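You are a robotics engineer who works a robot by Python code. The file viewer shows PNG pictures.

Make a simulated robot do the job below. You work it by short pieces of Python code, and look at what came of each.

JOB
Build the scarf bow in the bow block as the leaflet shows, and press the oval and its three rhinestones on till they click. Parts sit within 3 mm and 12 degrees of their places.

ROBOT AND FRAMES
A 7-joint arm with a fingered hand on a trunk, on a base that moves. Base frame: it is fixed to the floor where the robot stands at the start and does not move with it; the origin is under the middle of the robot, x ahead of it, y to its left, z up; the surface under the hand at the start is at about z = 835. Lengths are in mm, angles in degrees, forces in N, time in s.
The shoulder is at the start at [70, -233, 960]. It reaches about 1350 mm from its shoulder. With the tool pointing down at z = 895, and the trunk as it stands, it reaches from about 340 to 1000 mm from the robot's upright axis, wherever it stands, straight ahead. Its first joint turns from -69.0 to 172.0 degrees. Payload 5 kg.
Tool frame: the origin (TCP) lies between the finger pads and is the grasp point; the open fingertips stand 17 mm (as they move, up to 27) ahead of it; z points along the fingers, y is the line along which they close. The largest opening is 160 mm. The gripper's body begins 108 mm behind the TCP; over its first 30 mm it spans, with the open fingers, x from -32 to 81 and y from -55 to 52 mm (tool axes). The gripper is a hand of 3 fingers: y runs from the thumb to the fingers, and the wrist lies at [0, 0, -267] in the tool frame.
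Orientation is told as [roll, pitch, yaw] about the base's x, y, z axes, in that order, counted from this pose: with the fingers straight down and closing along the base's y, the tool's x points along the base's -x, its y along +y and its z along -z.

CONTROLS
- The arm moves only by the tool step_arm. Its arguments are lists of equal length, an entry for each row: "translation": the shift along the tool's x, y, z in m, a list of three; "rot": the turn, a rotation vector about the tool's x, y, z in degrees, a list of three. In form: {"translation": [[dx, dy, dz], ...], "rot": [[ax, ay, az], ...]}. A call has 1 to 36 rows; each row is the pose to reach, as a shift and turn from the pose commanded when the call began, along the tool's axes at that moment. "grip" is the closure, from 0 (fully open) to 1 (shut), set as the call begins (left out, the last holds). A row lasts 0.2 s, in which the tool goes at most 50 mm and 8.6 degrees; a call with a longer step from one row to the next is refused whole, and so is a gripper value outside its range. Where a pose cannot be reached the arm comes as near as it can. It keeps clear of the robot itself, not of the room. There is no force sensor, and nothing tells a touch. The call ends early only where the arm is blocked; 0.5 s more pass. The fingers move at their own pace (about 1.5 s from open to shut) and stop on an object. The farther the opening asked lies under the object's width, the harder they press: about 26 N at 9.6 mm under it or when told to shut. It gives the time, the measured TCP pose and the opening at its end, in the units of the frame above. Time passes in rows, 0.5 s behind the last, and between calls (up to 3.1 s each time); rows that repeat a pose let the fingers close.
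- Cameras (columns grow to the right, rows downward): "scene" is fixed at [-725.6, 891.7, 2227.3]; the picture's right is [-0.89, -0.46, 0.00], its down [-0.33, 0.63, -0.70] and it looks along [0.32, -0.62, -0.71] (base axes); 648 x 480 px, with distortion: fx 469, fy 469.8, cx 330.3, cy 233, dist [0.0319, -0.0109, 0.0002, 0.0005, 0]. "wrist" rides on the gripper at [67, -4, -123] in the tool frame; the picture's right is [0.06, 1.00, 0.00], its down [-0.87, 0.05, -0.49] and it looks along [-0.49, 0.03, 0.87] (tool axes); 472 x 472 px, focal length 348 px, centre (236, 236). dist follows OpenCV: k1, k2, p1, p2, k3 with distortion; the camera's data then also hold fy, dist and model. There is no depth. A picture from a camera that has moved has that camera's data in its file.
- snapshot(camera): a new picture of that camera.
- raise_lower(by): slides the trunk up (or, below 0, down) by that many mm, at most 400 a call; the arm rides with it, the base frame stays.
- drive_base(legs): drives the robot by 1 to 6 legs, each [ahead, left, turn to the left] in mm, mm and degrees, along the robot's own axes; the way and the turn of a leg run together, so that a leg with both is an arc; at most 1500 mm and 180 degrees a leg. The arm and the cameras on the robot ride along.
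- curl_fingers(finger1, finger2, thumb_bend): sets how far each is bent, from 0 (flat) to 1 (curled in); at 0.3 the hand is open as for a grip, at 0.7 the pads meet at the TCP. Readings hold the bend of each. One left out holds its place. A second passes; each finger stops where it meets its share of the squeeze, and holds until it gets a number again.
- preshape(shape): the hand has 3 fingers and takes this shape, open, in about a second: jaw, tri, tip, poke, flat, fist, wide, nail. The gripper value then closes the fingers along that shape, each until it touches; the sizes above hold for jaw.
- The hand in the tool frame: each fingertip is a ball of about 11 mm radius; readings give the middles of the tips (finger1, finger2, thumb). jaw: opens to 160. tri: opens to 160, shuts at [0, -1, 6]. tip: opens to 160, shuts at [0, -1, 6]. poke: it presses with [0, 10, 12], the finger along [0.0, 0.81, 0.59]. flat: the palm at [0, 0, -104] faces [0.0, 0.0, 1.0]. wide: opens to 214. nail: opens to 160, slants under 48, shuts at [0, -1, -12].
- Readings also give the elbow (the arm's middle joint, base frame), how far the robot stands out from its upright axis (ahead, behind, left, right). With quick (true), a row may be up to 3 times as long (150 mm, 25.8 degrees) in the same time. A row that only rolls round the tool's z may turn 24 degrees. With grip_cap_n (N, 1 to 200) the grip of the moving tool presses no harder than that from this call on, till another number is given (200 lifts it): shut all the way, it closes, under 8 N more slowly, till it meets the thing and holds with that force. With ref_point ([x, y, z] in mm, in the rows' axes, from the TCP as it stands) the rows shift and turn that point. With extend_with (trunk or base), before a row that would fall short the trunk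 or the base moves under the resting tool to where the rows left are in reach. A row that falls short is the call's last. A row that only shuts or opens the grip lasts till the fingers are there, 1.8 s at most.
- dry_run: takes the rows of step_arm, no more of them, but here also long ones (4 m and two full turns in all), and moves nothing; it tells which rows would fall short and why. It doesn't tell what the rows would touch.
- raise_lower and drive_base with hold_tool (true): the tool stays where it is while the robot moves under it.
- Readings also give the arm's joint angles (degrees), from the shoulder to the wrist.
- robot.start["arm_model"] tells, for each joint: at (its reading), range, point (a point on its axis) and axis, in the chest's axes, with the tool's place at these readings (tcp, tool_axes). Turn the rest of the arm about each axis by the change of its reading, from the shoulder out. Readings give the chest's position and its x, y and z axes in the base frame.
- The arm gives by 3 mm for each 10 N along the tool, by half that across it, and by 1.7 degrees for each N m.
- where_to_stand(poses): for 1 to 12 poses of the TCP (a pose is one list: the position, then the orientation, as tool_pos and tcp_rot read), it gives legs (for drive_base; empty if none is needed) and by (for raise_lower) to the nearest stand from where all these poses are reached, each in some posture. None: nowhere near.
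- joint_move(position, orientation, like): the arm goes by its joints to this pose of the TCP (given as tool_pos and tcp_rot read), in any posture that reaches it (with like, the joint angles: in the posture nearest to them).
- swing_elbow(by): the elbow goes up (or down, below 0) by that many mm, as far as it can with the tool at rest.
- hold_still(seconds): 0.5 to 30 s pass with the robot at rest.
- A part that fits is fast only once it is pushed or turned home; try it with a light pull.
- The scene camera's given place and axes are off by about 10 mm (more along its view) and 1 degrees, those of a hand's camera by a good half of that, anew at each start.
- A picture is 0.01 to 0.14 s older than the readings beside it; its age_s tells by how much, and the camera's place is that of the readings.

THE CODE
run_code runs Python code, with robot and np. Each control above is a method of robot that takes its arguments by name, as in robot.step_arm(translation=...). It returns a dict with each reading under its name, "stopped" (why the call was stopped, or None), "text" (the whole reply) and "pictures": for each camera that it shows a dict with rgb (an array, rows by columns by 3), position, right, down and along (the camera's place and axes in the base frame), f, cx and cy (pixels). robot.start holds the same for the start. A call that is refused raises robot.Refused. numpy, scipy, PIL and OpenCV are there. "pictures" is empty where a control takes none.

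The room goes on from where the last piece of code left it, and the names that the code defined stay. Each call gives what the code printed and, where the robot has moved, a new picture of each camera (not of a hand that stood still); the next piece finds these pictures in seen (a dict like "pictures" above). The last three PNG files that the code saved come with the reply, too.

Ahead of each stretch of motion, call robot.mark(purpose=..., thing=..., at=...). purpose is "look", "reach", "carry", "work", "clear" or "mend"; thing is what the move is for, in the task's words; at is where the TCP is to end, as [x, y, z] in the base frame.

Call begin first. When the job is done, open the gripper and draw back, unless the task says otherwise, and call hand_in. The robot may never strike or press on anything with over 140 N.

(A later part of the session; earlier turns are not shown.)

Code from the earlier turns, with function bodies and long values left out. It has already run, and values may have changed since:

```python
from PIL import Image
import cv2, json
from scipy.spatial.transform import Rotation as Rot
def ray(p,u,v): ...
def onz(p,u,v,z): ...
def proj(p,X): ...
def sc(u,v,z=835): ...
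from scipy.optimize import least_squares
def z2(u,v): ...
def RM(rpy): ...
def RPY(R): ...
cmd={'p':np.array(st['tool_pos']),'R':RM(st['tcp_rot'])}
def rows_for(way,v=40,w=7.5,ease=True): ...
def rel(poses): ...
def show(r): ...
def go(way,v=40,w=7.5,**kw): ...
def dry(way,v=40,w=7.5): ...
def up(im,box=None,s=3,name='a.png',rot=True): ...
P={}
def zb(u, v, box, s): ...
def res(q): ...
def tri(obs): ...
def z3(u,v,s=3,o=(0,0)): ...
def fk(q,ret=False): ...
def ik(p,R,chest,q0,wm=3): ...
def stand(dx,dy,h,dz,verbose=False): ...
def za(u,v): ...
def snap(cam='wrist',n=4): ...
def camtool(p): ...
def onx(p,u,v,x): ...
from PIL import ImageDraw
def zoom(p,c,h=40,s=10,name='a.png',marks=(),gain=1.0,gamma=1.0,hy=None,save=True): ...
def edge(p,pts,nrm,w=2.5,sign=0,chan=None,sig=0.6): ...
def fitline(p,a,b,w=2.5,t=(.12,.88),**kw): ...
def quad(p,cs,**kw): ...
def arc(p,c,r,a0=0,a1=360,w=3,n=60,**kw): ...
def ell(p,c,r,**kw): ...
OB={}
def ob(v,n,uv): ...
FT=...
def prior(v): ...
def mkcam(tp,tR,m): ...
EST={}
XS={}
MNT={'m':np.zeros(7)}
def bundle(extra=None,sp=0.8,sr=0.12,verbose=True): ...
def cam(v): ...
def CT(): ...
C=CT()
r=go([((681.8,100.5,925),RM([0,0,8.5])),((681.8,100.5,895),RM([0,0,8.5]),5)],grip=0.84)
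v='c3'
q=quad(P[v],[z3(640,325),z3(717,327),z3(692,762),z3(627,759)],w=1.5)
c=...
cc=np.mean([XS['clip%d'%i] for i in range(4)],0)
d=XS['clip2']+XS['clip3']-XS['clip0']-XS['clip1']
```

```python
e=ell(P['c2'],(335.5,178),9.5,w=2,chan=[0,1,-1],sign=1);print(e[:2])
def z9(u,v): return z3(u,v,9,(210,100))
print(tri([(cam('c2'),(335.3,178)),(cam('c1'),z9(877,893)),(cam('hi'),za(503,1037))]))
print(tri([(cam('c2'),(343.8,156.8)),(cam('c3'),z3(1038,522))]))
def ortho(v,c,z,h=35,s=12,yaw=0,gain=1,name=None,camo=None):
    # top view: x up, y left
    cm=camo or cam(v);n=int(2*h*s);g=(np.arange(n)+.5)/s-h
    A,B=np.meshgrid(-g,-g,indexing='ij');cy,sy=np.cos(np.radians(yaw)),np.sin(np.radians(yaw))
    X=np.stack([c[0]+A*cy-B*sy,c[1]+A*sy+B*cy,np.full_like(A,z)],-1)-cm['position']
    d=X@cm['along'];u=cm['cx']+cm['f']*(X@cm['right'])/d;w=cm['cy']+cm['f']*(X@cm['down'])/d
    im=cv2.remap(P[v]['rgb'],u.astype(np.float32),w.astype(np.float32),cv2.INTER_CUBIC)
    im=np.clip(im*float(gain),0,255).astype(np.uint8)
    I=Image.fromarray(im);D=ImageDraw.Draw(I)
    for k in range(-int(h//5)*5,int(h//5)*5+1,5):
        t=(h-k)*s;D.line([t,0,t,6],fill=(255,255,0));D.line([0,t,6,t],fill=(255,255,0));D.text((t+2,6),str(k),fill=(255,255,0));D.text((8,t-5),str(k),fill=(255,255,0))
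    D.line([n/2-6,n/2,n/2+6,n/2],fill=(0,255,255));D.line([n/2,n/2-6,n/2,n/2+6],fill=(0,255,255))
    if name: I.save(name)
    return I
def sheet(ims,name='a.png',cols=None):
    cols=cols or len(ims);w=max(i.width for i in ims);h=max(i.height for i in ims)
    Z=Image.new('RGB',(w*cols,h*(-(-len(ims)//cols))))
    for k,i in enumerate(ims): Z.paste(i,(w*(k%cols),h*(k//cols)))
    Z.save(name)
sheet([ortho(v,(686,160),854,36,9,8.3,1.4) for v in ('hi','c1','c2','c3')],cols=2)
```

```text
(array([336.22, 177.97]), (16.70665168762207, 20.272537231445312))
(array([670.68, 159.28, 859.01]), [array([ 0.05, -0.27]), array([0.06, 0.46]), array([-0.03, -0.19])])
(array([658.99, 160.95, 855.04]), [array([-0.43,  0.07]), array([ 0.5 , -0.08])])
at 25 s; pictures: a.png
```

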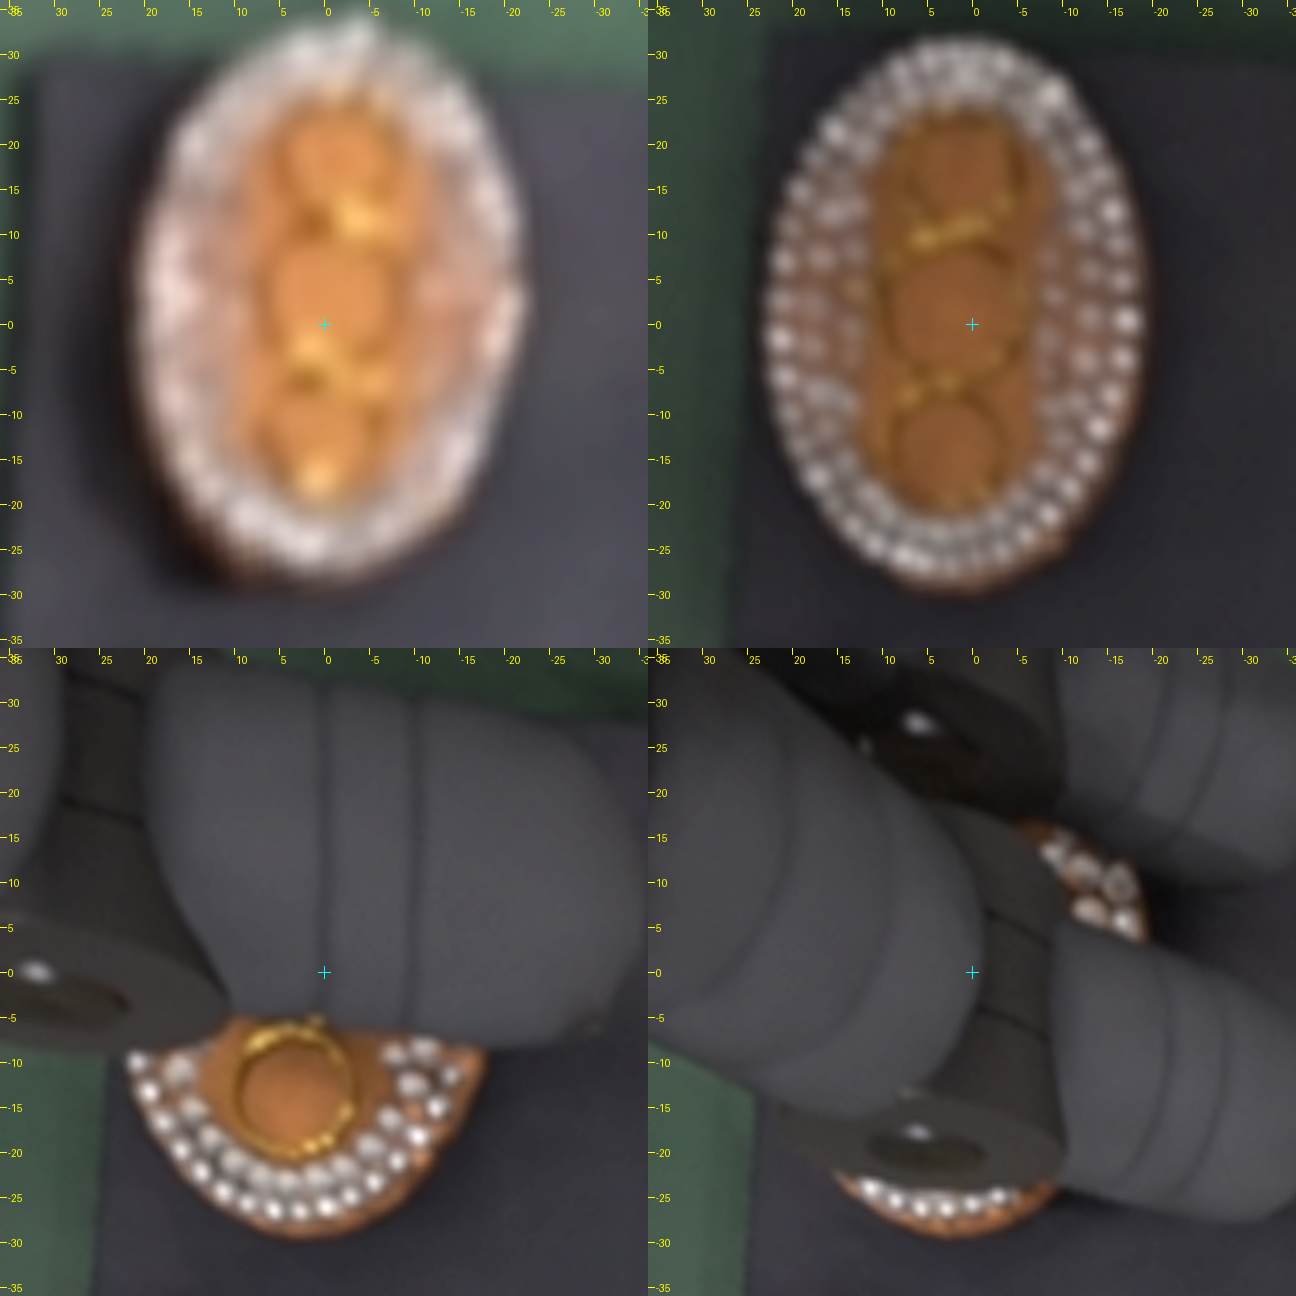

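```python
Rg=RM([0,0,8.3])
robot.mark(purpose="reach",thing="clip",at=[682.5,100,857.5])
r=go([((682.7,100,875),Rg,10),((682.7,100,857.5),Rg,6)],grip=0.88)
P['c4']=snap()
r=go([(cmd['p'],cmd['R'])],grip=1,grip_cap_n=8)
print(r['text'])
P['c5']=snap()
sheet([zoom(P[v],(225,220),120,3,save=False,gain=1.4,hy=150) for v in('c4','c5')])
```

```text
t 26.3 pos [681.7, 100.5, 862.0] rot [-0.1, 0.1, 8.5] open 18.0 stopped None | cmd [682.7 100.  857.5] [0.  0.  8.3]
t 27.2 pos [682.1, 101.6, 860.8] rot [-0.2, 0.0, 8.0] open 12.3 stopped None | cmd [682.7 100.  857.5] [0.  0.  8.3]
time_s: 27.2
tool_pos: [682.1, 101.6, 860.8]
tcp_rot: [-0.2, 0.0, 8.0]
opening: 12.3
shape: tip
bend: [0.69, 0.69, 0.65]
fingertips: [[14.9, 12.7, 6.1], [-15.7, 11.5, 5.8], [0.5, -21.8, 5.6]]
joint angles: [-40.8, 128.1, 17.9, 109.9, -53.5, 16.5, 55.4]
elbow: [402.4, -133.8, 1454.2]
joints allow a turn about the tool's z of: [120.0, -230.0]
trunk travel left (down, up): [-599.0, 341.0]
robot x, y, heading: [-119.3, 393.2, 18.4]
stands out: [730.0, 280.0, 280.0, 776.0]
chest position: [-115.1, 390.1, 1209.2]
chest axes: [[0.9491, 0.315, -0.0032], [-0.3149, 0.9491, 0.0048], [0.0045, -0.0036, 1.0]]
at 27 s; pictures: scene, wrist, a.png
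```

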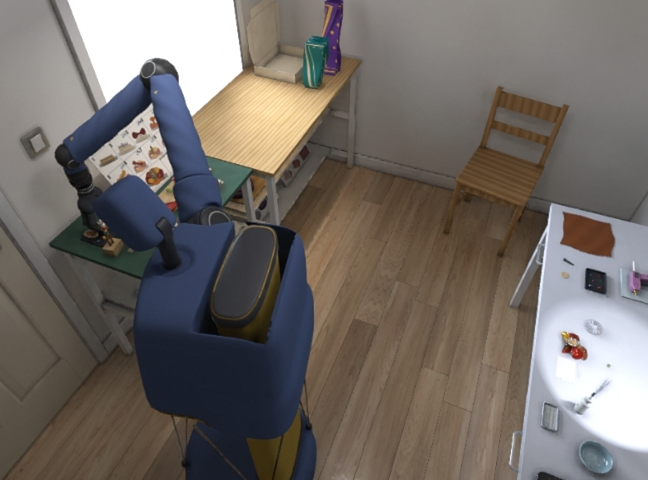

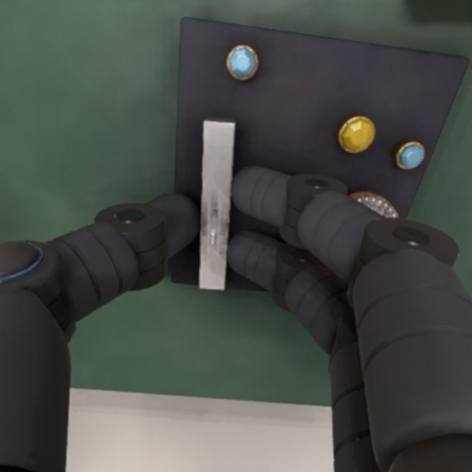

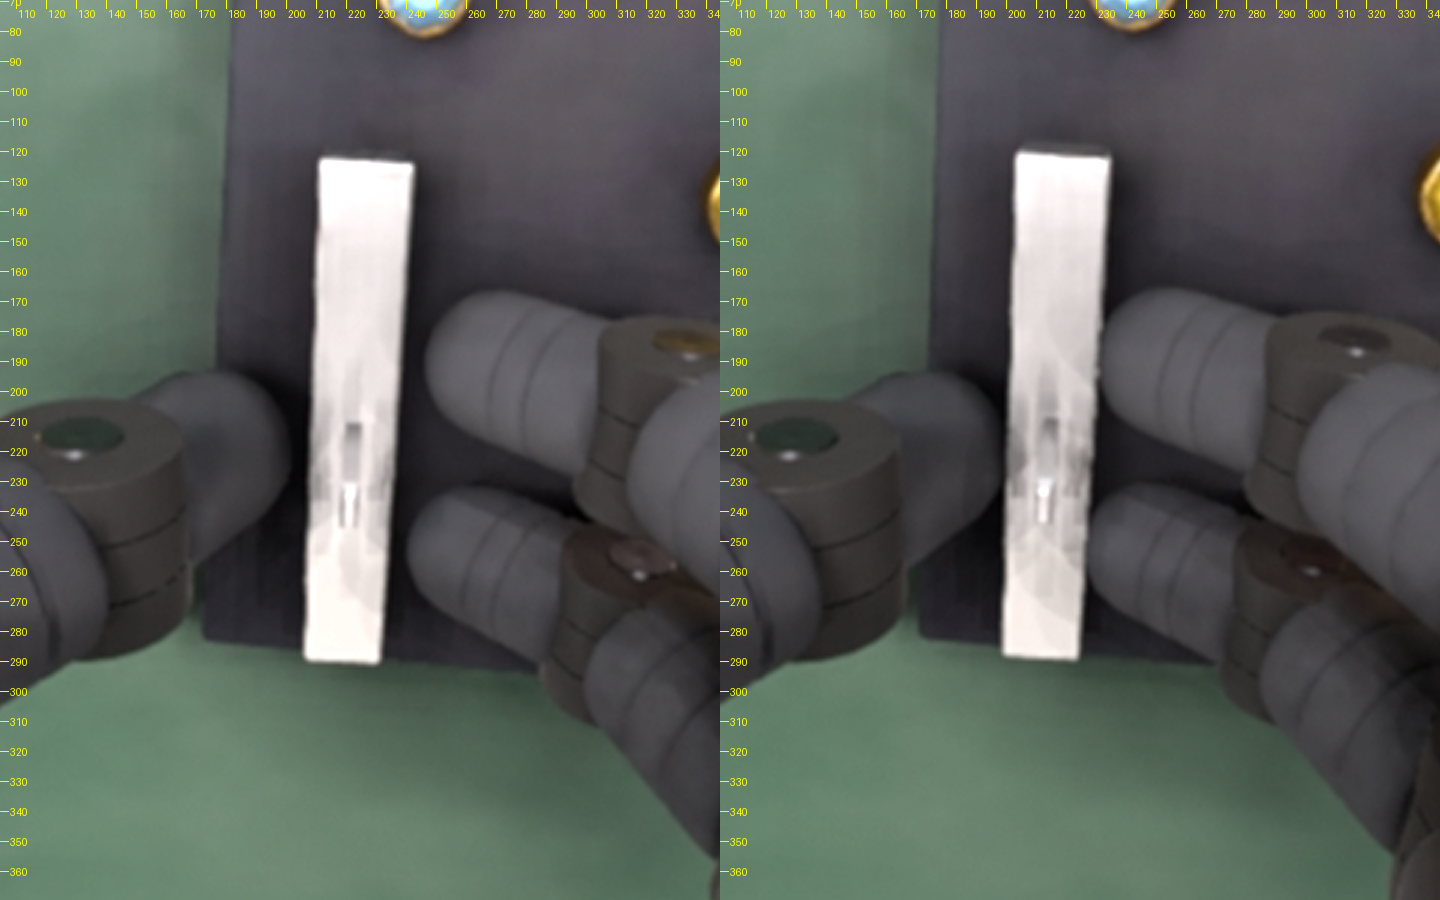

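```python
robot.mark(purpose="carry",thing="clip",at=[682.7,100,900])
r=go([((682.7,100,864),Rg,2.5),((682.7,100,900),Rg,9)])
print(r['text'])
P['c6']=snap()
sheet([zoom(P[v],(225,220),120,3,save=False,gain=1.2,hy=150) for v in('c5','c6')])
```

```text
t 29.1 pos [682.1, 102.1, 900.6] rot [-0.3, 0.0, 8.0] open 0.1 stopped None | cmd [682.7 100.  900. ] [0.  0.  8.3]
time_s: 29.1
tool_pos: [682.1, 102.1, 900.6]
tcp_rot: [-0.3, 0.0, 8.0]
opening: 0.1
shape: tip
bend: [0.71, 0.71, 0.7]
fingertips: [[14.8, 5.8, 5.7], [-15.3, 6.3, 7.1], [0.5, -10.0, 5.4]]
joint angles: [-37.0, 128.0, 18.2, 110.3, -56.7, 18.8, 54.9]
elbow: [385.4, -143.1, 1471.6]
joints allow a turn about the tool's z of: [120.0, -230.0]
trunk travel left (down, up): [-599.0, 341.0]
robot x, y, heading: [-119.3, 393.2, 18.4]
stands out: [730.0, 280.0, 280.0, 777.0]
chest position: [-114.6, 389.8, 1208.9]
chest axes: [[0.9491, 0.3149, -0.0035], [-0.3148, 0.9491, 0.0052], [0.005, -0.0038, 1.0]]
at 29 s; pictures: scene, wrist, a.png
```

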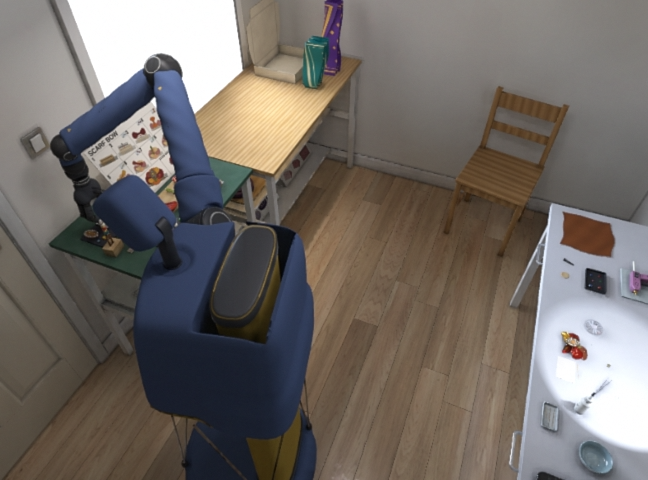

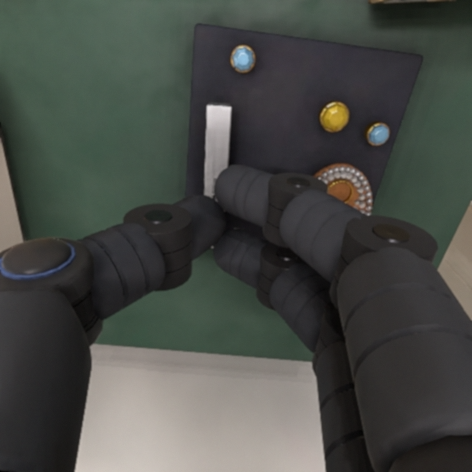

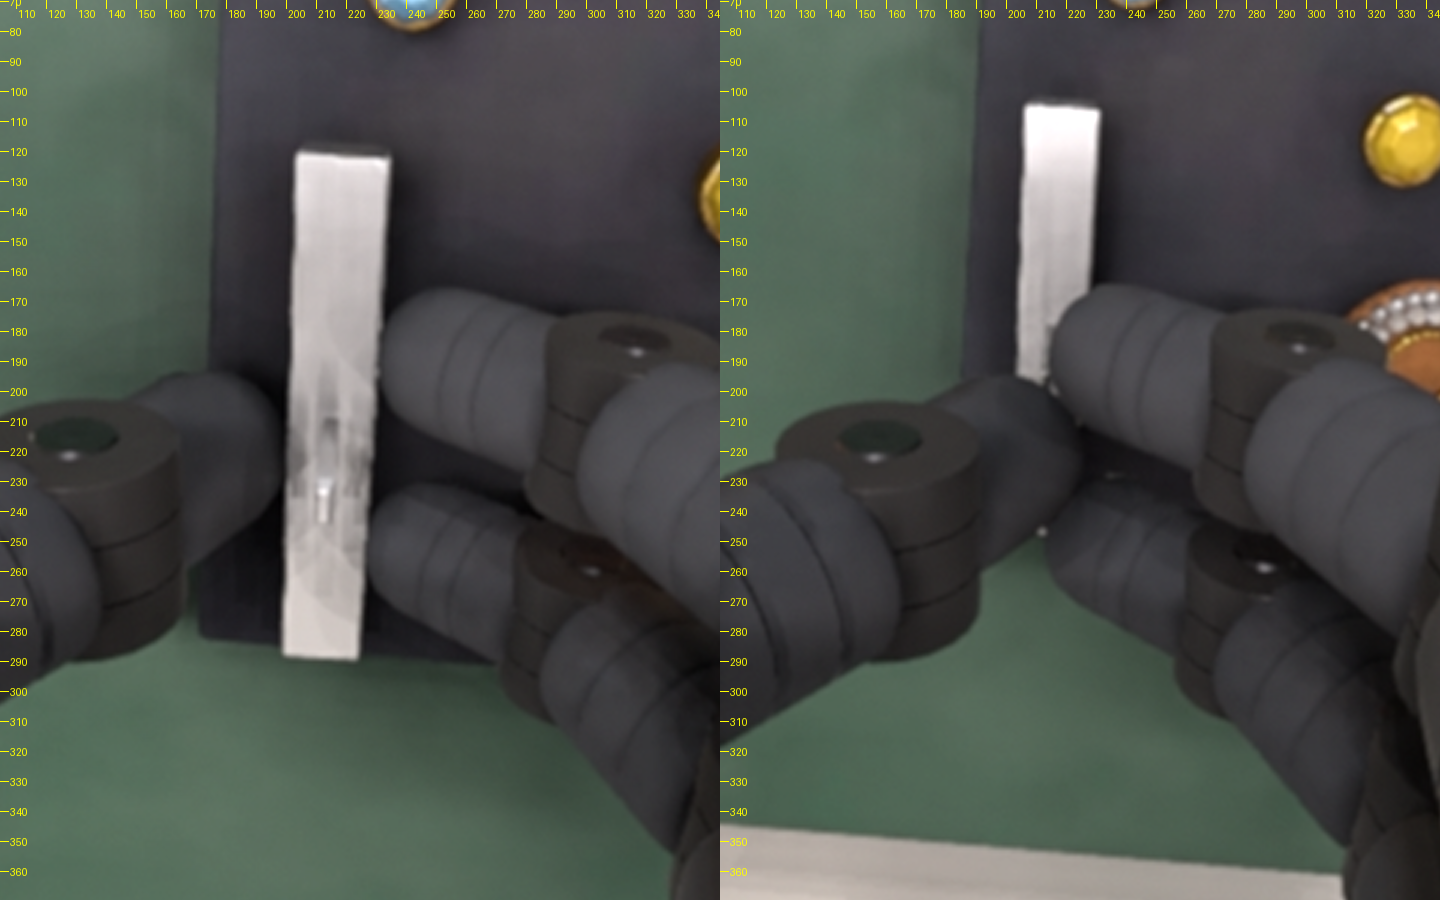

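```python
def auto_stones(v,names=('b1','y','b2')):
    for n in names:
        c=cam(v);uv=proj(c,XS[n]);d=(XS[n]-c['position'])@c['along'];r_={'y':7.4}.get(n,6.1)*348.5/d
        e=ell(P[v],uv,r_,w=5,chan=[1,1,1],sign=-1)
        e=ell(P[v],e[0],np.mean(e[1])/2,w=3.5,chan=[1,1,1],sign=-1);ob(v,n,e[0]);print(v,n,uv,e[0],e[1])
for v in('c4','c5','c6'): auto_stones(v)
v='c4';q=quad(P[v],[(210.7,122),(242.7,123.7),(231,290.5),(206,289.5)],w=1.5)
for i in range(4): ob(v,'clip%d'%i,q[i])
bundle(verbose=2)
for v in('c4',):
    for n in ['clip0','clip1','clip2','clip3','matA','b1']: print(v,n,EST[v][1].T@(XS[n]-EST[v][0]))
print(P['c4']['tips'])
```

```text
c4 b1 [246.74  61.03] [246.2  64.4] (30.92768096923828, 33.802242279052734)
c4 y [359.76 134.03] [358.91 136.88] (32.86872863769531, 39.03881072998047)
c4 b2 [412.77 155.57] [411.77 158.06] (24.151216506958008, 30.4657039642334)
c5 b1 [243.22  61.01] [242.03  62.13] (31.082477569580078, 34.42436599731445)
c5 y [357.75 133.19] [356.47 134.12] (33.02251052856445, 39.453514099121094)
c5 b2 [411.39 154.37] [409.96 155.15] (24.352731704711914, 30.868093490600586)
c6 b1 [241.22  54.71] [242.57  58.48] (24.422677993774414, 27.23541831970215)
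c6 y [333.22 113.19] [334.12 116.46] (27.267086029052734, 31.387733459472656)
c6 b2 [376.98 130.73] [377.75 133.86] (20.385656356811523, 24.341100692749023)
mount [ 1.43  4.78 -2.06 -0.26  0.39  0.3  -0.01] +- [1.07 0.7  1.58 0.18 0.15 0.15 0.1 ] cost 28.59346414456018
clip0 [643.02  90.07 850.97] {'hi': [0.2, 0.3], 'c1': [0.4, 0.1], 'c2': [-0.1, 0.1], 'c3': [-0.1, -0.0], 'c4': [-0.1, -0.1]}
clip1 [641.63 102.06 848.5 ] {'hi': [-0.1, 0.0], 'c1': [-0.6, 0.9], 'c2': [-0.2, -0.0], 'c3': [0.1, -0.0], 'c4': [0.3, -0.2]}
clip2 [721.44 114.07 849.76] {'hi': [0.0, -0.3], 'c1': [-0.0, 0.0], 'c2': [-0.1, -0.1], 'c3': [-0.0, 0.2], 'c4': [0.1, -0.0]}
clip3 [722.53 101.29 850.93] {'hi': [0.1, -0.2], 'c1': [0.1, -0.1], 'c2': [-0.2, 0.2], 'c3': [0.1, -0.2], 'c4': [-0.1, 0.1]}
b1 [621.25  98.87 847.53] {'c2': [0.1, -0.1], 'c1': [0.0, 0.1], 'hi': [0.1, 0.0], 'c3': [0.0, -0.0], 'c4': [-0.1, 0.1], 'c5': [0.0, 0.0], 'c6': [-0.0, -0.1]}
y [637.38 148.81 846.85] {'c2': [0.1, 0.0], 'c1': [0.0, 0.2], 'hi': [-0.1, -0.5], 'c3': [0.1, 0.0], 'c4': [-0.1, -0.0], 'c5': [-0.0, -0.0], 'c6': [0.0, 0.0]}
b2 [640.98 173.14 847.51] {'c2': [0.1, 0.0], 'c1': [0.0, 0.1], 'hi': [-0.0, -0.3], 'c3': [-0.0, -0.1], 'c4': [-0.1, 0.1], 'c5': [0.0, -0.0], 'c6': [-0.0, -0.0]}
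matA [611.66  74.92 839.59] {'c2': [0.4, -0.0], 'c1': [-0.3, 0.0], 'c3': [-0.2, -0.0]}
matB [603.01 184.21 837.32] {'c2': [-0.2, -0.2], 'c1': [0.4, -0.6], 'hi': [-0.1, 0.4], 'c3': [-0.0, 0.3]}
leafBL [638.02 -25.29 838.26] {'c1': [0.1, -0.1], 'c2': [-0.0, 0.1]}
leafRear [827.05  -7.38 839.23] {'c1': [-0.1, -0.2], 'c2': [0.1, 0.1]}
pb1 [545.77 140.54 872.56] {'hi': [-0.0, -0.1], 'c1': [0.0, 0.0]}
pb2 [531.02 199.74 870.88] {'hi': [0.1, 0.3], 'c1': [-0.1, -0.1]}
pb3 [574.39 209.92 872.1 ] {'hi': [-0.1, -0.3], 'c1': [0.1, 0.2]}
pb4 [589.22 152.61 868.34] {'c1': [0.0, 0.0], 'c2': [-0.0, -0.0]}
tabc [818.75 263.38 830.96] {'hi': [-0.0, 1.2], 'c1': [-0.0, -0.5]}
leafBR [ 676.39 -443.81  839.44] {'W': [-0.0, 0.1], 'leaf': [0.0, -0.1]}
woodc [ 651.16 -394.17  838.22] {'leaf': [-0.0, -0.0], 'blk1': [0.1, 0.0]}
grid1 [ 669.16 -284.52  841.76] {'leaf': [0.1, 0.1], 'blk1': [-0.1, -0.1]}
grid2 [ 654.69 -132.26  843.61] {'leaf': [-0.2, -0.1], 'blk1': [0.2, 0.1]}
gtip [ 617.01 -185.07  849.58] {'leaf': [0.1, 0.0], 'blk1': [-0.1, -0.0]}
th r 12.04 mean -0.0 sd 0.15
f1 r 9.82 mean -0.13 sd 0.21
f2 r 9.83 mean 0.13 sd 0.2
blk1 est-cmd [ 3.52  2.   -0.89] [ 0.08 -0.08  0.22]
c1 est-cmd [-1.88  1.54  2.13] [-0.4   0.2  -0.03]
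c2 est-cmd [-0.12  1.53 -0.05] [-0.09  0.08  0.01]
c3 est-cmd [-1.14  1.43  1.39] [-0.09  0.08  0.  ]
c4 est-cmd [-1.32  1.1   4.  ] [-0.06  0.11  0.22]
c5 est-cmd [-0.89  2.19  3.9 ] [-0.13 -0.04 -0.27]
c6 est-cmd [-1.41  1.15  0.74] [-0.3  -0.07 -0.22]
leaf est-cmd [-1.09  1.11  1.74] [ 0.11 -0.04 -0.09]
c4 clip0 [39.55 -5.22 10.62]
c4 clip1 [39.15  6.85 13.08]
c4 clip2 [-41.56   6.9   11.65]
c4 clip3 [-40.74  -5.91  10.49]
c4 matA [ 72.79 -15.55  22.07]
c4 b1 [59.77  6.72 14.09]
[[ 14.5  20.    6. ]
 [-15.1  19.3   5.5]
 [ -0.2 -21.    4.7]]
at 29 s; pictures: none, as the robot has not moved
```

```python
def sil(c,ct,r,angs):
    d=ct-c['position'];L=np.linalg.norm(d);d=d/L
    e1=c['right']-d*(c['right']@d);e1/=np.linalg.norm(e1);e2=np.cross(d,e1)
    a=np.radians(angs);k=r/L
    X=ct-d*r*k+r*np.sqrt(1-k*k)*(np.outer(np.cos(a),e1)+np.outer(np.sin(a),e2))
    uv=np.array([proj(c,x) for x in X]);n=uv-uv.mean(0)*0-proj(c,ct);n/=np.linalg.norm(n,axis=1)[:,None]
    return uv,n
C=CT();p=P['blk1'];new=[];mk=[]
for n,ct,r_,an in [('th_o',[0.3,-91.8,5.3],12,(-90,30)),('f1_o',[15.2,90.4,6],10,(160,290)),('f2_o',[-15,90.7,5.9],10,(165,280))]:
    uv,nr=sil(C,np.array(ct),r_,np.linspace(*an,40));q,s=edge(p,uv,nr,6,chan=[1,1,1],sign=1);q=q[s>.3*np.median(s)]
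    new.append((n,q,np.array(ct),r_));mk+=[(*x,(255,0,0)) for x in uv]+list(q)
A=zoom(p,(40,215),40,8,marks=mk,gain=2,hy=55,save=False);B=zoom(p,(425,225),45,8,marks=mk,gain=2,hy=55,save=False)
sheet([A,B])
p=P['c3'];mk=[]
for n,ct,r_,an in [('th_t',[0.1,-24.6,5.3],12,(-100,40)),('f1_t',[15.2,23,6.1],10,(130,270)),('f2_t',[-15,22.9,6.2],10,(130,270))]:
    uv,nr=sil(C,np.array(ct),r_,np.linspace(*an,40));q,s=edge(p,uv,nr,3);q=q[s>.3*np.median(s)]
    new.append((n,q,np.array(ct),r_));mk+=[(*x,(255,0,0)) for x in uv]+list(q)
zoom(p,(225,225),80,8,'b.png',marks=mk,gain=2,hy=65);
```

```text
b.png origin (145, 160) scale 8
at 29 s; pictures: a.png, b.png
```

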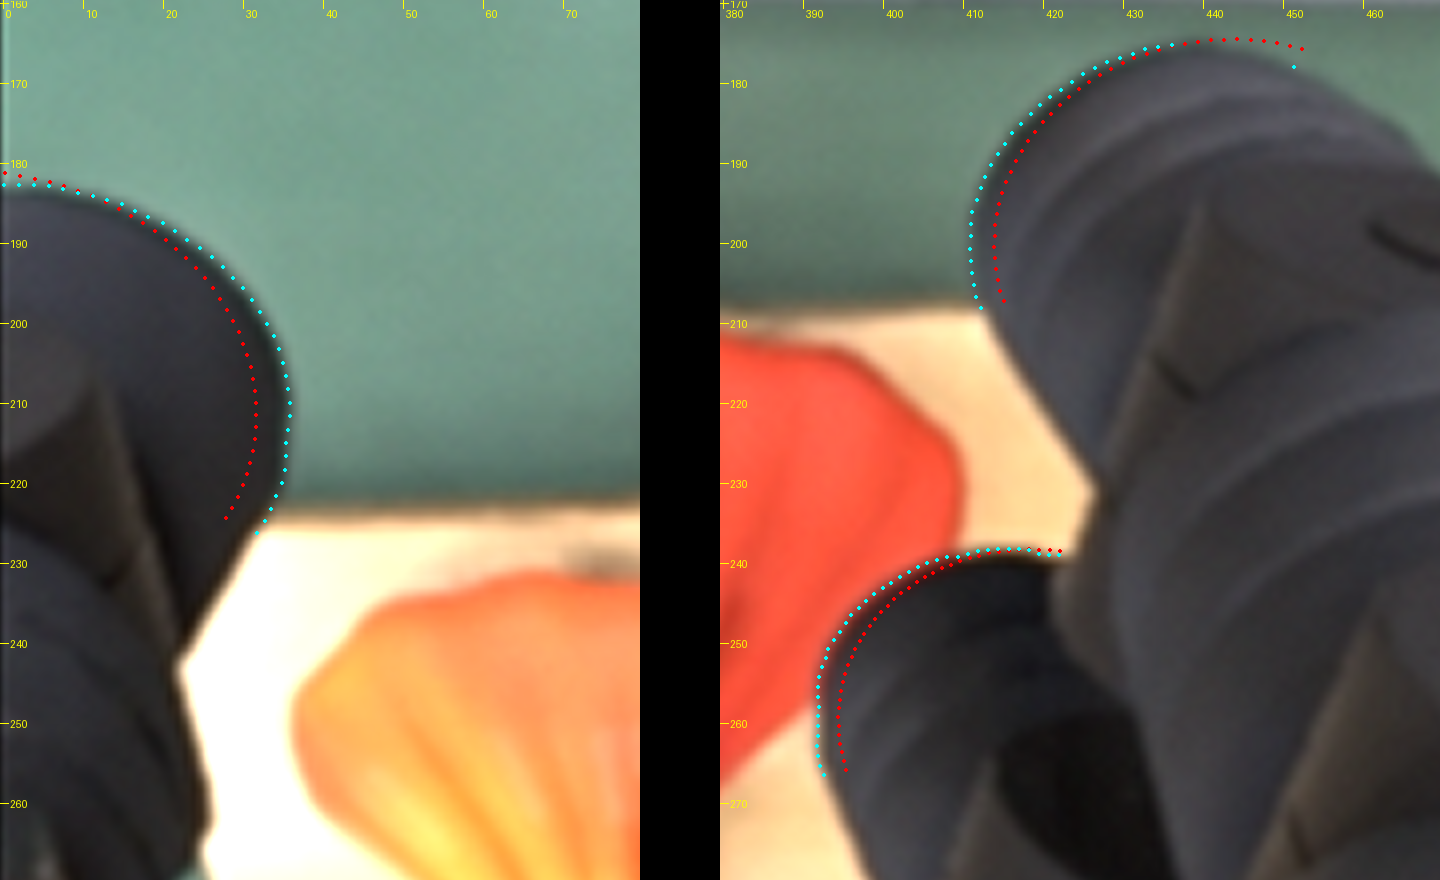

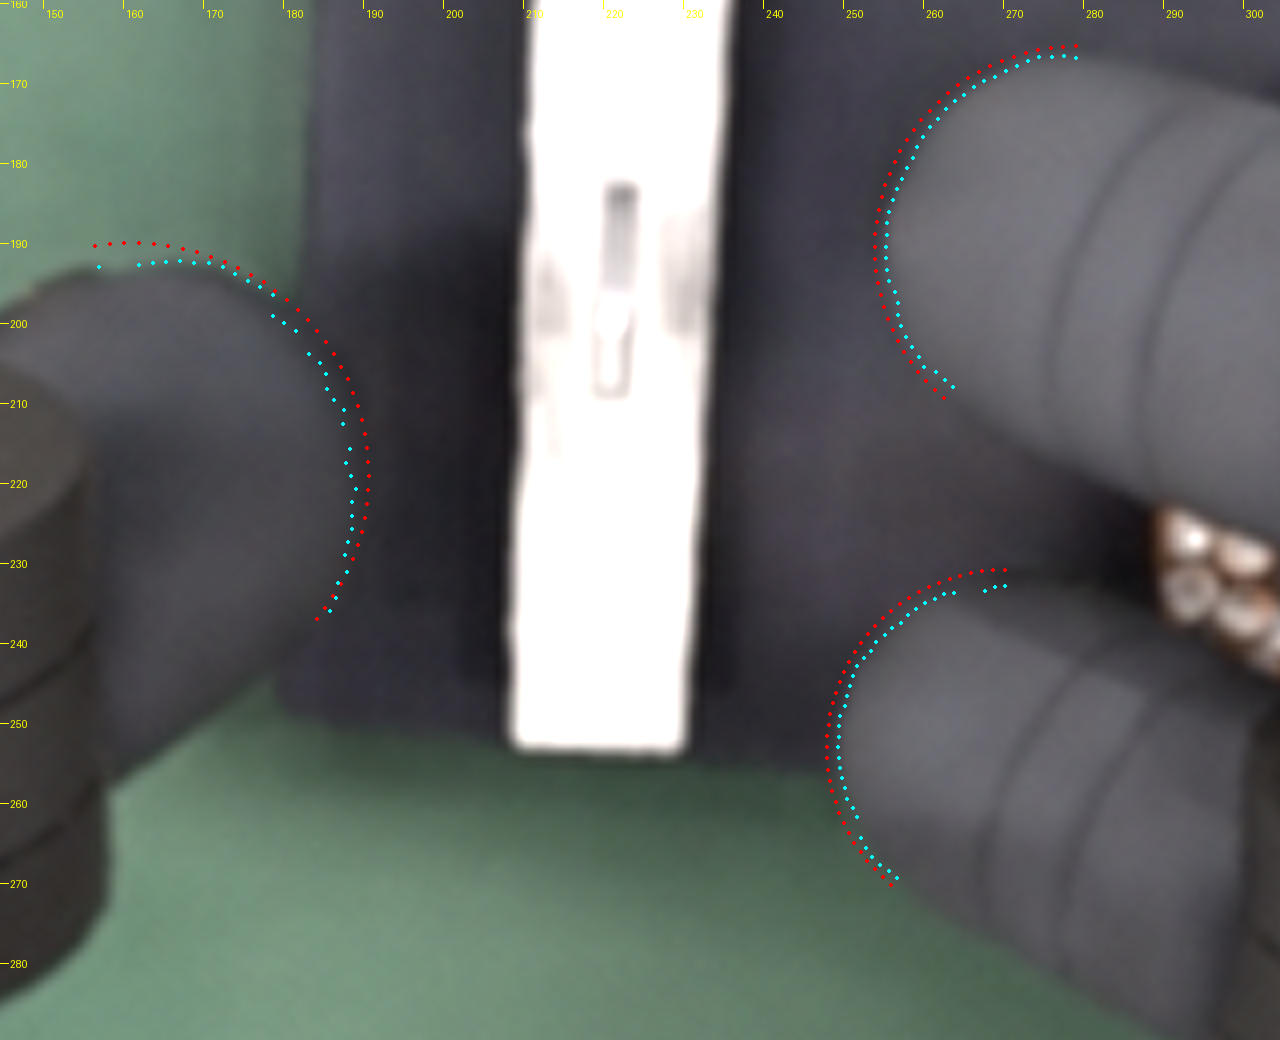

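```python
FT=FT[:3]+[(n,(q[q[:,0]<440] if n=='f1_o' else q),ct,r_) for n,q,ct,r_ in new]
def bundle(extra=None,sp=0.8,sr=0.12,verbose=True,tail=8):
    names=[n for n in OB if len(OB[n])>1];vs=sorted({v for n in names for v in OB[n]},key=list(P).index)
    pr={v:prior(v) for v in vs}
    X0=[XS[n] if n in XS else tri([(mkcam(*pr[v],MNT['m']),uv) for v,uv in OB[n].items()])[0] for n in names]
    d0=[np.r_[EST[v][0]-pr[v][0],Rot.from_matrix(EST[v][1]@pr[v][1].T).as_rotvec(degrees=True)] if v in EST else np.zeros(6) for v in vs]
    x0=np.r_[MNT['m'],np.ravel(d0),np.ravel(X0),11.7,9.7]
    PP=np.array([pr[v][0] for v in vs]);PR=np.array([pr[v][1] for v in vs])
    iv=np.array([vs.index(v) for n in names for v in OB[n]]);iX=np.array([i for i,n in enumerate(names) for v in OB[n]]);UV=np.array([uv for n in names for uv in OB[n].values()])
    def unp(x):
        m=x[:7];d=x[7:7+6*len(vs)].reshape(-1,6);X=x[7+6*len(vs):-2].reshape(-1,3)
        return m,d,X,PP+d[:,:3],Rot.from_rotvec(np.radians(d[:,3:])).as_matrix()@PR
    def f(x,rep=False):
        m,d,X,TP,TR=unp(x);c=mkcam(np.zeros(3),np.eye(3),m);Rc=np.array([c['right'],c['down'],c['along']]).T
        Y=(np.einsum('nji,nj->ni',TR[iv],X[iX]-TP[iv])-c['position'])@Rc
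        E=235.5+c['f']*Y[:,:2]/Y[:,2:]-UV
        r=[m[:3]/5,m[3:6]/.7,m[6:]/.1,d[:,:3].ravel()/sp,d[:,3:].ravel()/sr,E.ravel()/.35]
        if rep:
            for i,n in enumerate(names):
                e=E[iX==i]
                if np.abs(e).max()>1.0 or (verbose==2): print(n,X[i],'max err',np.abs(e).max().round(1),list(OB[n])[np.abs(e).max(1).argmax()])
        for n,q,ct,r0 in FT:
            rr=x[-2] if n[0]=='t' else x[-1]
            D=c['along']+np.outer((q[:,0]-c['cx'])/c['f'],c['right'])+np.outer((q[:,1]-c['cy'])/c['f'],c['down']);D/=np.linalg.norm(D,axis=1)[:,None]
            e=np.linalg.norm(np.cross(D,ct-c['position']),axis=1)-rr
            r+=[e/(0.4*np.sqrt(len(e)/2))]
            if rep and verbose==2: print(n,'r',round(rr,2),'mean',e.mean().round(2),'sd',e.std().round(2))
        if extra: r+=[extra(dict(zip(names,X)),{v:(TP[i],TR[i]) for i,v in enumerate(vs)})]
        return np.concatenate(r)
    s=least_squares(f,x0,loss='soft_l1',f_scale=2,max_nfev=25,x_scale='jac')
    m,d,X,TP,TR=unp(s.x);MNT['m']=m;EST.update({v:(TP[i],TR[i]) for i,v in enumerate(vs)});XS.update(dict(zip(names,X)))
    cov=np.linalg.inv(s.jac.T@s.jac);print('mount',m,'+-',np.sqrt(np.diag(cov))[:7],'cost',round(s.cost,1))
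    if verbose:
        f(s.x,True)
        for v in vs[-tail:]:
            if 'cmd' in P[v]: print(v,'est-cmd',EST[v][0]-P[v]['cmd'][0],Rot.from_matrix(EST[v][1]@P[v]['cmd'][1].T).as_rotvec(degrees=True))
bundle(verbose=2)
for n in ['clip0','clip1','clip2','clip3','matA','b1']: print(n,EST['c4'][1].T@(XS[n]-EST['c4'][0]))
q=quad(P['c5'],[(203,120),(234.5,121.5),(223.7,289.3),(198.7,288)],w=1.5);zc=np.mean([XS['clip%d'%i][2] for i in range(4)])
X=np.array([onz(cam('c5'),*x,zc) for x in q]);print(X.mean(0),X)
print([onz(cam('c6'),*x,zc) for x in[(206,104),(231.3,105.3)]])
```

```text
mount [ 2.93  4.5  -4.87 -0.21  0.41  0.37 -0.  ] +- [0.47 0.49 0.55 0.16 0.13 0.11 0.1 ] cost 37.4
clip0 [641.42  89.69 853.78] max err 0.4 c1
clip1 [640.03 101.68 851.32] max err 0.9 c1
clip2 [719.85 113.63 852.5 ] max err 0.3 hi
clip3 [720.93 100.85 853.66] max err 0.2 c3
b1 [619.65  98.51 850.37] max err 0.2 c1
y [635.81 148.43 849.72] max err 0.5 hi
b2 [639.43 172.75 850.4 ] max err 0.3 hi
matA [610.04  74.56 842.38] max err 0.4 c2
matB [601.46 183.84 840.26] max err 0.6 c1
leafBL [636.34 -25.69 840.89] max err 0.2 c1
leafRear [825.43  -7.91 841.7 ] max err 0.2 c1
pb1 [544.24 140.2  875.55] max err 0.1 hi
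pb2 [529.53 199.4  873.94] max err 0.3 hi
pb3 [572.9  209.55 875.11] max err 0.3 hi
pb4 [587.68 152.26 871.21] max err 0.0 c1
tabc [817.2  262.83 833.73] max err 1.2 hi
leafBR [ 674.2  -443.71  841.64] max err 0.0 W
woodc [ 647.93 -393.45  842.98] max err 0.1 blk1
grid1 [ 665.78 -284.63  846.68] max err 0.1 blk1
grid2 [ 651.3  -133.72  848.97] max err 0.2 blk1
gtip [ 613.98 -186.02  854.79] max err 0.1 blk1
th r 11.62 mean 0.09 sd 0.4
f1 r 9.74 mean -0.17 sd 0.3
f2 r 9.74 mean 0.33 sd 0.4
th_o r 11.62 mean 0.35 sd 0.06
f1_o r 9.74 mean 0.2 sd 0.17
f2_o r 9.74 mean 0.24 sd 0.09
th_t r 11.62 mean -0.46 sd 0.48
f1_t r 9.74 mean -0.2 sd 0.37
f2_t r 9.74 mean -0.41 sd 0.18
c1 est-cmd [-1.96  1.47  2.07] [-0.41  0.21 -0.03]
c2 est-cmd [-0.08  1.51 -0.04] [-0.1   0.08  0.01]
c3 est-cmd [-1.13  1.43  1.41] [-0.09  0.08  0.  ]
c4 est-cmd [-1.34  1.13  4.02] [-0.06  0.11  0.22]
c5 est-cmd [-0.9   2.21  3.91] [-0.13 -0.04 -0.28]
c6 est-cmd [-1.38  1.13  0.75] [-0.3  -0.07 -0.22]
clip0 [41.18 -5.39  7.83]
clip1 [40.77  6.67 10.27]
clip2 [-39.94   6.67   8.93]
clip3 [-39.11  -6.14   7.79]
matA [ 74.43 -15.69  19.3 ]
b1 [61.39  6.56 11.26]
[681.03  99.14 852.81] [[641.82  88.06 852.81]
 [640.32  99.91 852.81]
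 [720.17 110.63 852.81]
 [721.83  97.96 852.81]]
[array([642.07,  85.34, 852.81]), array([640.25,  97.32, 852.81])]
at 29 s; pictures: none, as the robot has not moved
```

```python
robot.mark(purpose="mend",thing="clip",at=[682,95.5,885])
r=go([((682.2,95.5,885),RM([0,0,8]),5)],grip=0.865)
v='c7';P[v]=snap();auto_stones(v)
zoom(P[v],(225,190),120,4,'a.png',hy=120,gain=1.2);print(r['fingertips'])
```

```text
t 30.4 pos [682.9, 95.9, 886.0] rot [-0.3, 0.0, 8.0] open 22.7 stopped None | cmd [682.2  95.5 885. ] [0. 0. 8.]
c7 b1 [256.15  60.16] [254.17  61.62] (26.46391487121582, 29.334585189819336)
c7 y [354.27 122.83] [352.02 123.84] (28.99399757385254, 34.185028076171875)
c7 b2 [401.03 141.46] [398.66 142.31] (21.582536697387695, 26.487895965576172)
a.png origin (105, 70) scale 4
[[14.8, 20.7, 6.0], [-14.7, 20.9, 5.8], [0.4, -22.7, 4.2]]
at 30 s; pictures: scene, wrist, a.png
```

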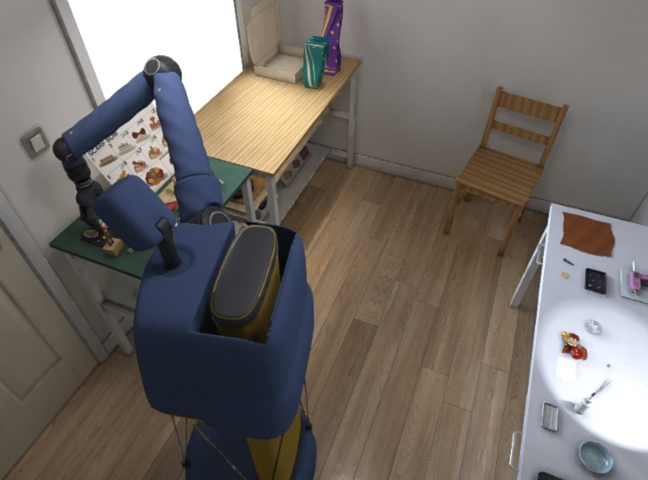

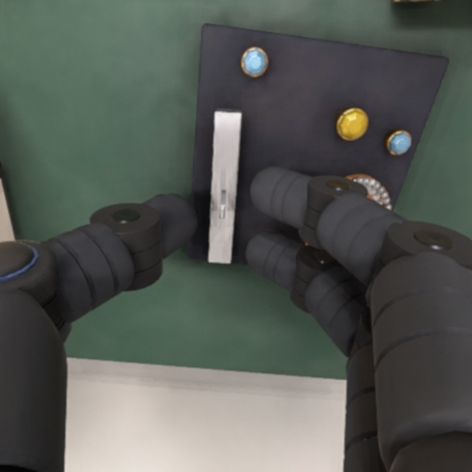

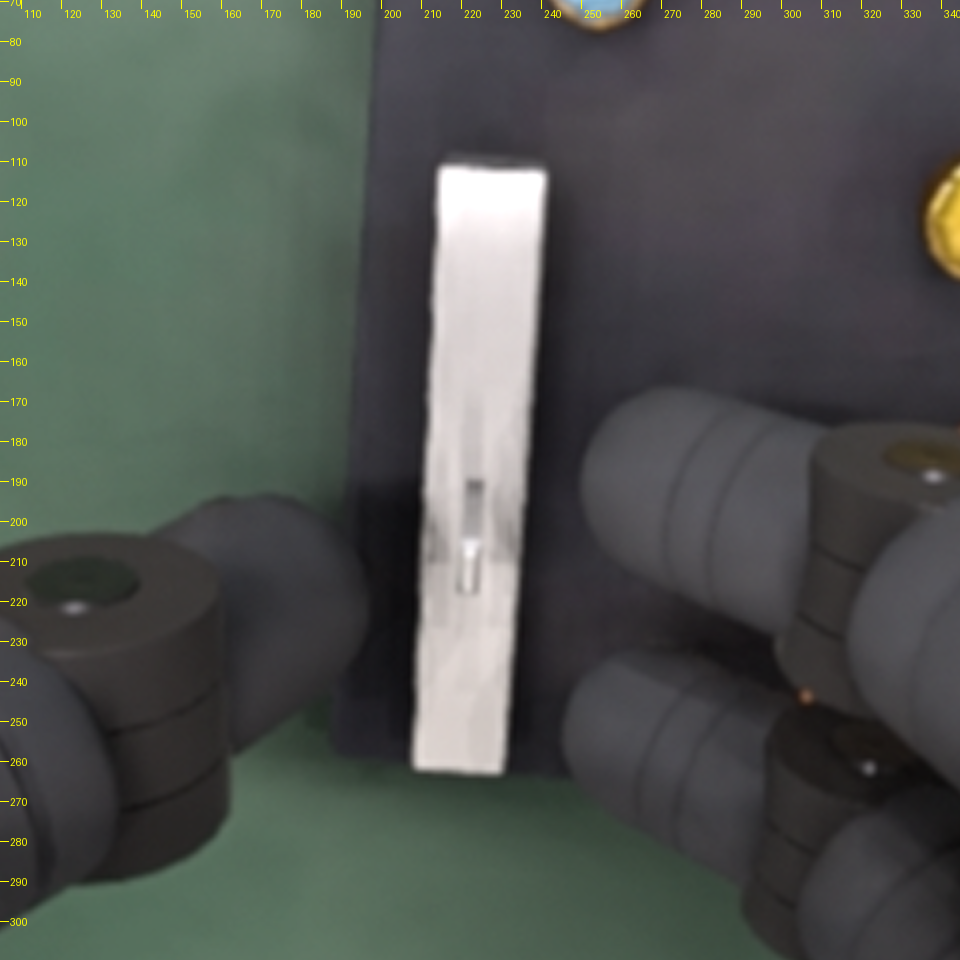

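```python
bundle(tail=2)
q=quad(P['c7'],[(214.3,110.7),(241.7,112),(230.3,263),(208,262)],w=1.5)
X=np.array([onz(cam('c7'),*x,852.8) for x in q]);cc=X.mean(0);d=X[2]+X[3]-X[0]-X[1];yw=np.degrees(np.arctan2(d[1],d[0]));print(cc,yw)
off=EST['c7'][0]-P['c7']['cmd'][0]
Rg=RM([0,0,yw]);tg=cc-off;tg[2]=861.5;print(tg)
assert np.linalg.norm(tg[:2]-[682,95.5])<3 and abs(yw-8)<3
robot.mark(purpose="mend",thing="clip",at=tg.tolist())
r=go([(tg+[0,0,6],Rg,9),(tg,Rg,3)])
print(r['fingertips'])
r=go([(tg,Rg)],grip=1,grip_cap_n=10)
print(r['fingertips'])
P['c8']=snap();zoom(P['c8'],(225,210),100,5,'a.png',hy=100,gain=1.2);
```

```text
mount [ 2.95  4.53 -4.87 -0.22  0.4   0.36 -0.  ] +- [0.47 0.48 0.55 0.16 0.13 0.11 0.1 ] cost 38.2
tabc [817.41 262.77 833.6 ] max err 1.2 hi
c6 est-cmd [-1.27  1.03  0.69] [-0.3  -0.07 -0.22]
c7 est-cmd [-0.26  0.91  0.78] [-0.34  0.02  0.02]
[681.36  96.38 852.8 ] 7.299418257941738
[681.62  95.47 861.5 ]
t 31.5 pos [680.2, 96.4, 862.0] rot [-0.2, 0.2, 7.2] open 22.8 stopped None | cmd [681.62  95.47 861.5 ] [0.  0.  7.3]
[[14.8, 20.7, 6.0], [-14.7, 20.9, 5.8], [0.4, -22.7, 4.2]]
t 33.0 pos [680.4, 96.4, 862.4] rot [-0.2, 0.1, 7.2] open 6.5 stopped None | cmd [681.62  95.47 861.5 ] [0.  0.  7.3]
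[[14.8, 13.2, 6.2], [-15.2, 14.3, 6.0], [0.3, -14.4, 4.9]]
a.png origin (125, 110) scale 5
at 33 s; pictures: scene, wrist, a.png
```

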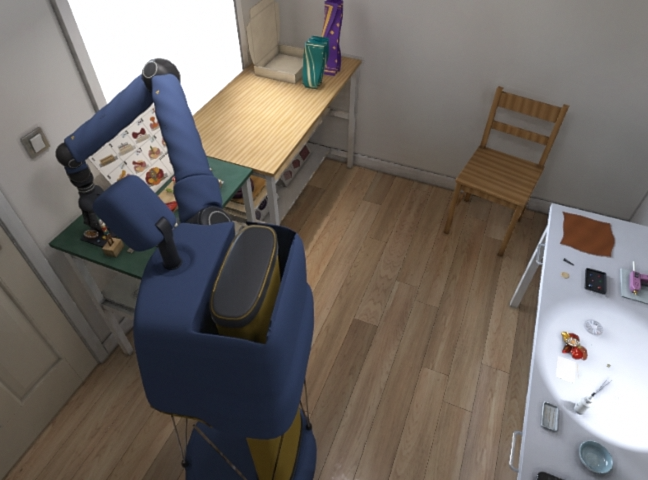

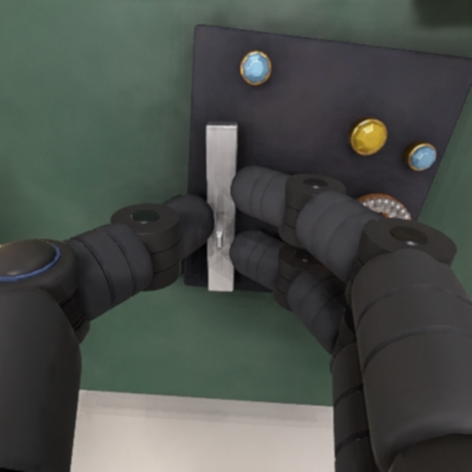

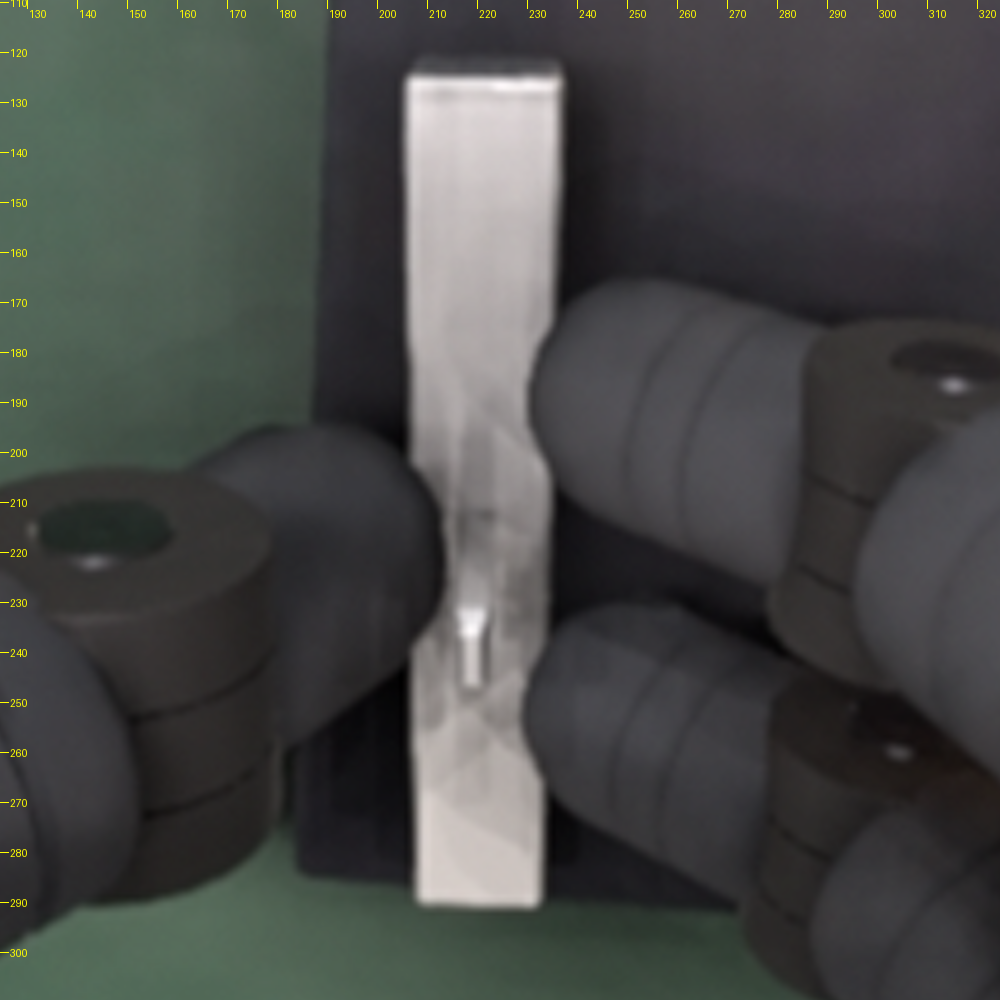

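```python
robot.mark(purpose="carry",thing="clip",at=(tg+[0,0,22]).tolist())
r=go([(tg+[0,0,6],Rg,3),(tg+[0,0,22],Rg,8)])
print(r['fingertips'])
P['c9']=snap();zoom(P['c9'],(225,210),100,5,'a.png',hy=100,gain=1.2);
```

```text
t 34.3 pos [681.1, 97.0, 883.4] rot [-0.2, 0.1, 7.2] open 0.0 stopped None | cmd [681.62  95.47 883.5 ] [0.  0.  7.3]
[[14.8, 6.7, 6.0], [-14.9, 8.1, 6.1], [0.0, -8.6, 4.2]]
a.png origin (125, 110) scale 5
at 35 s; pictures: scene, wrist, a.png
```

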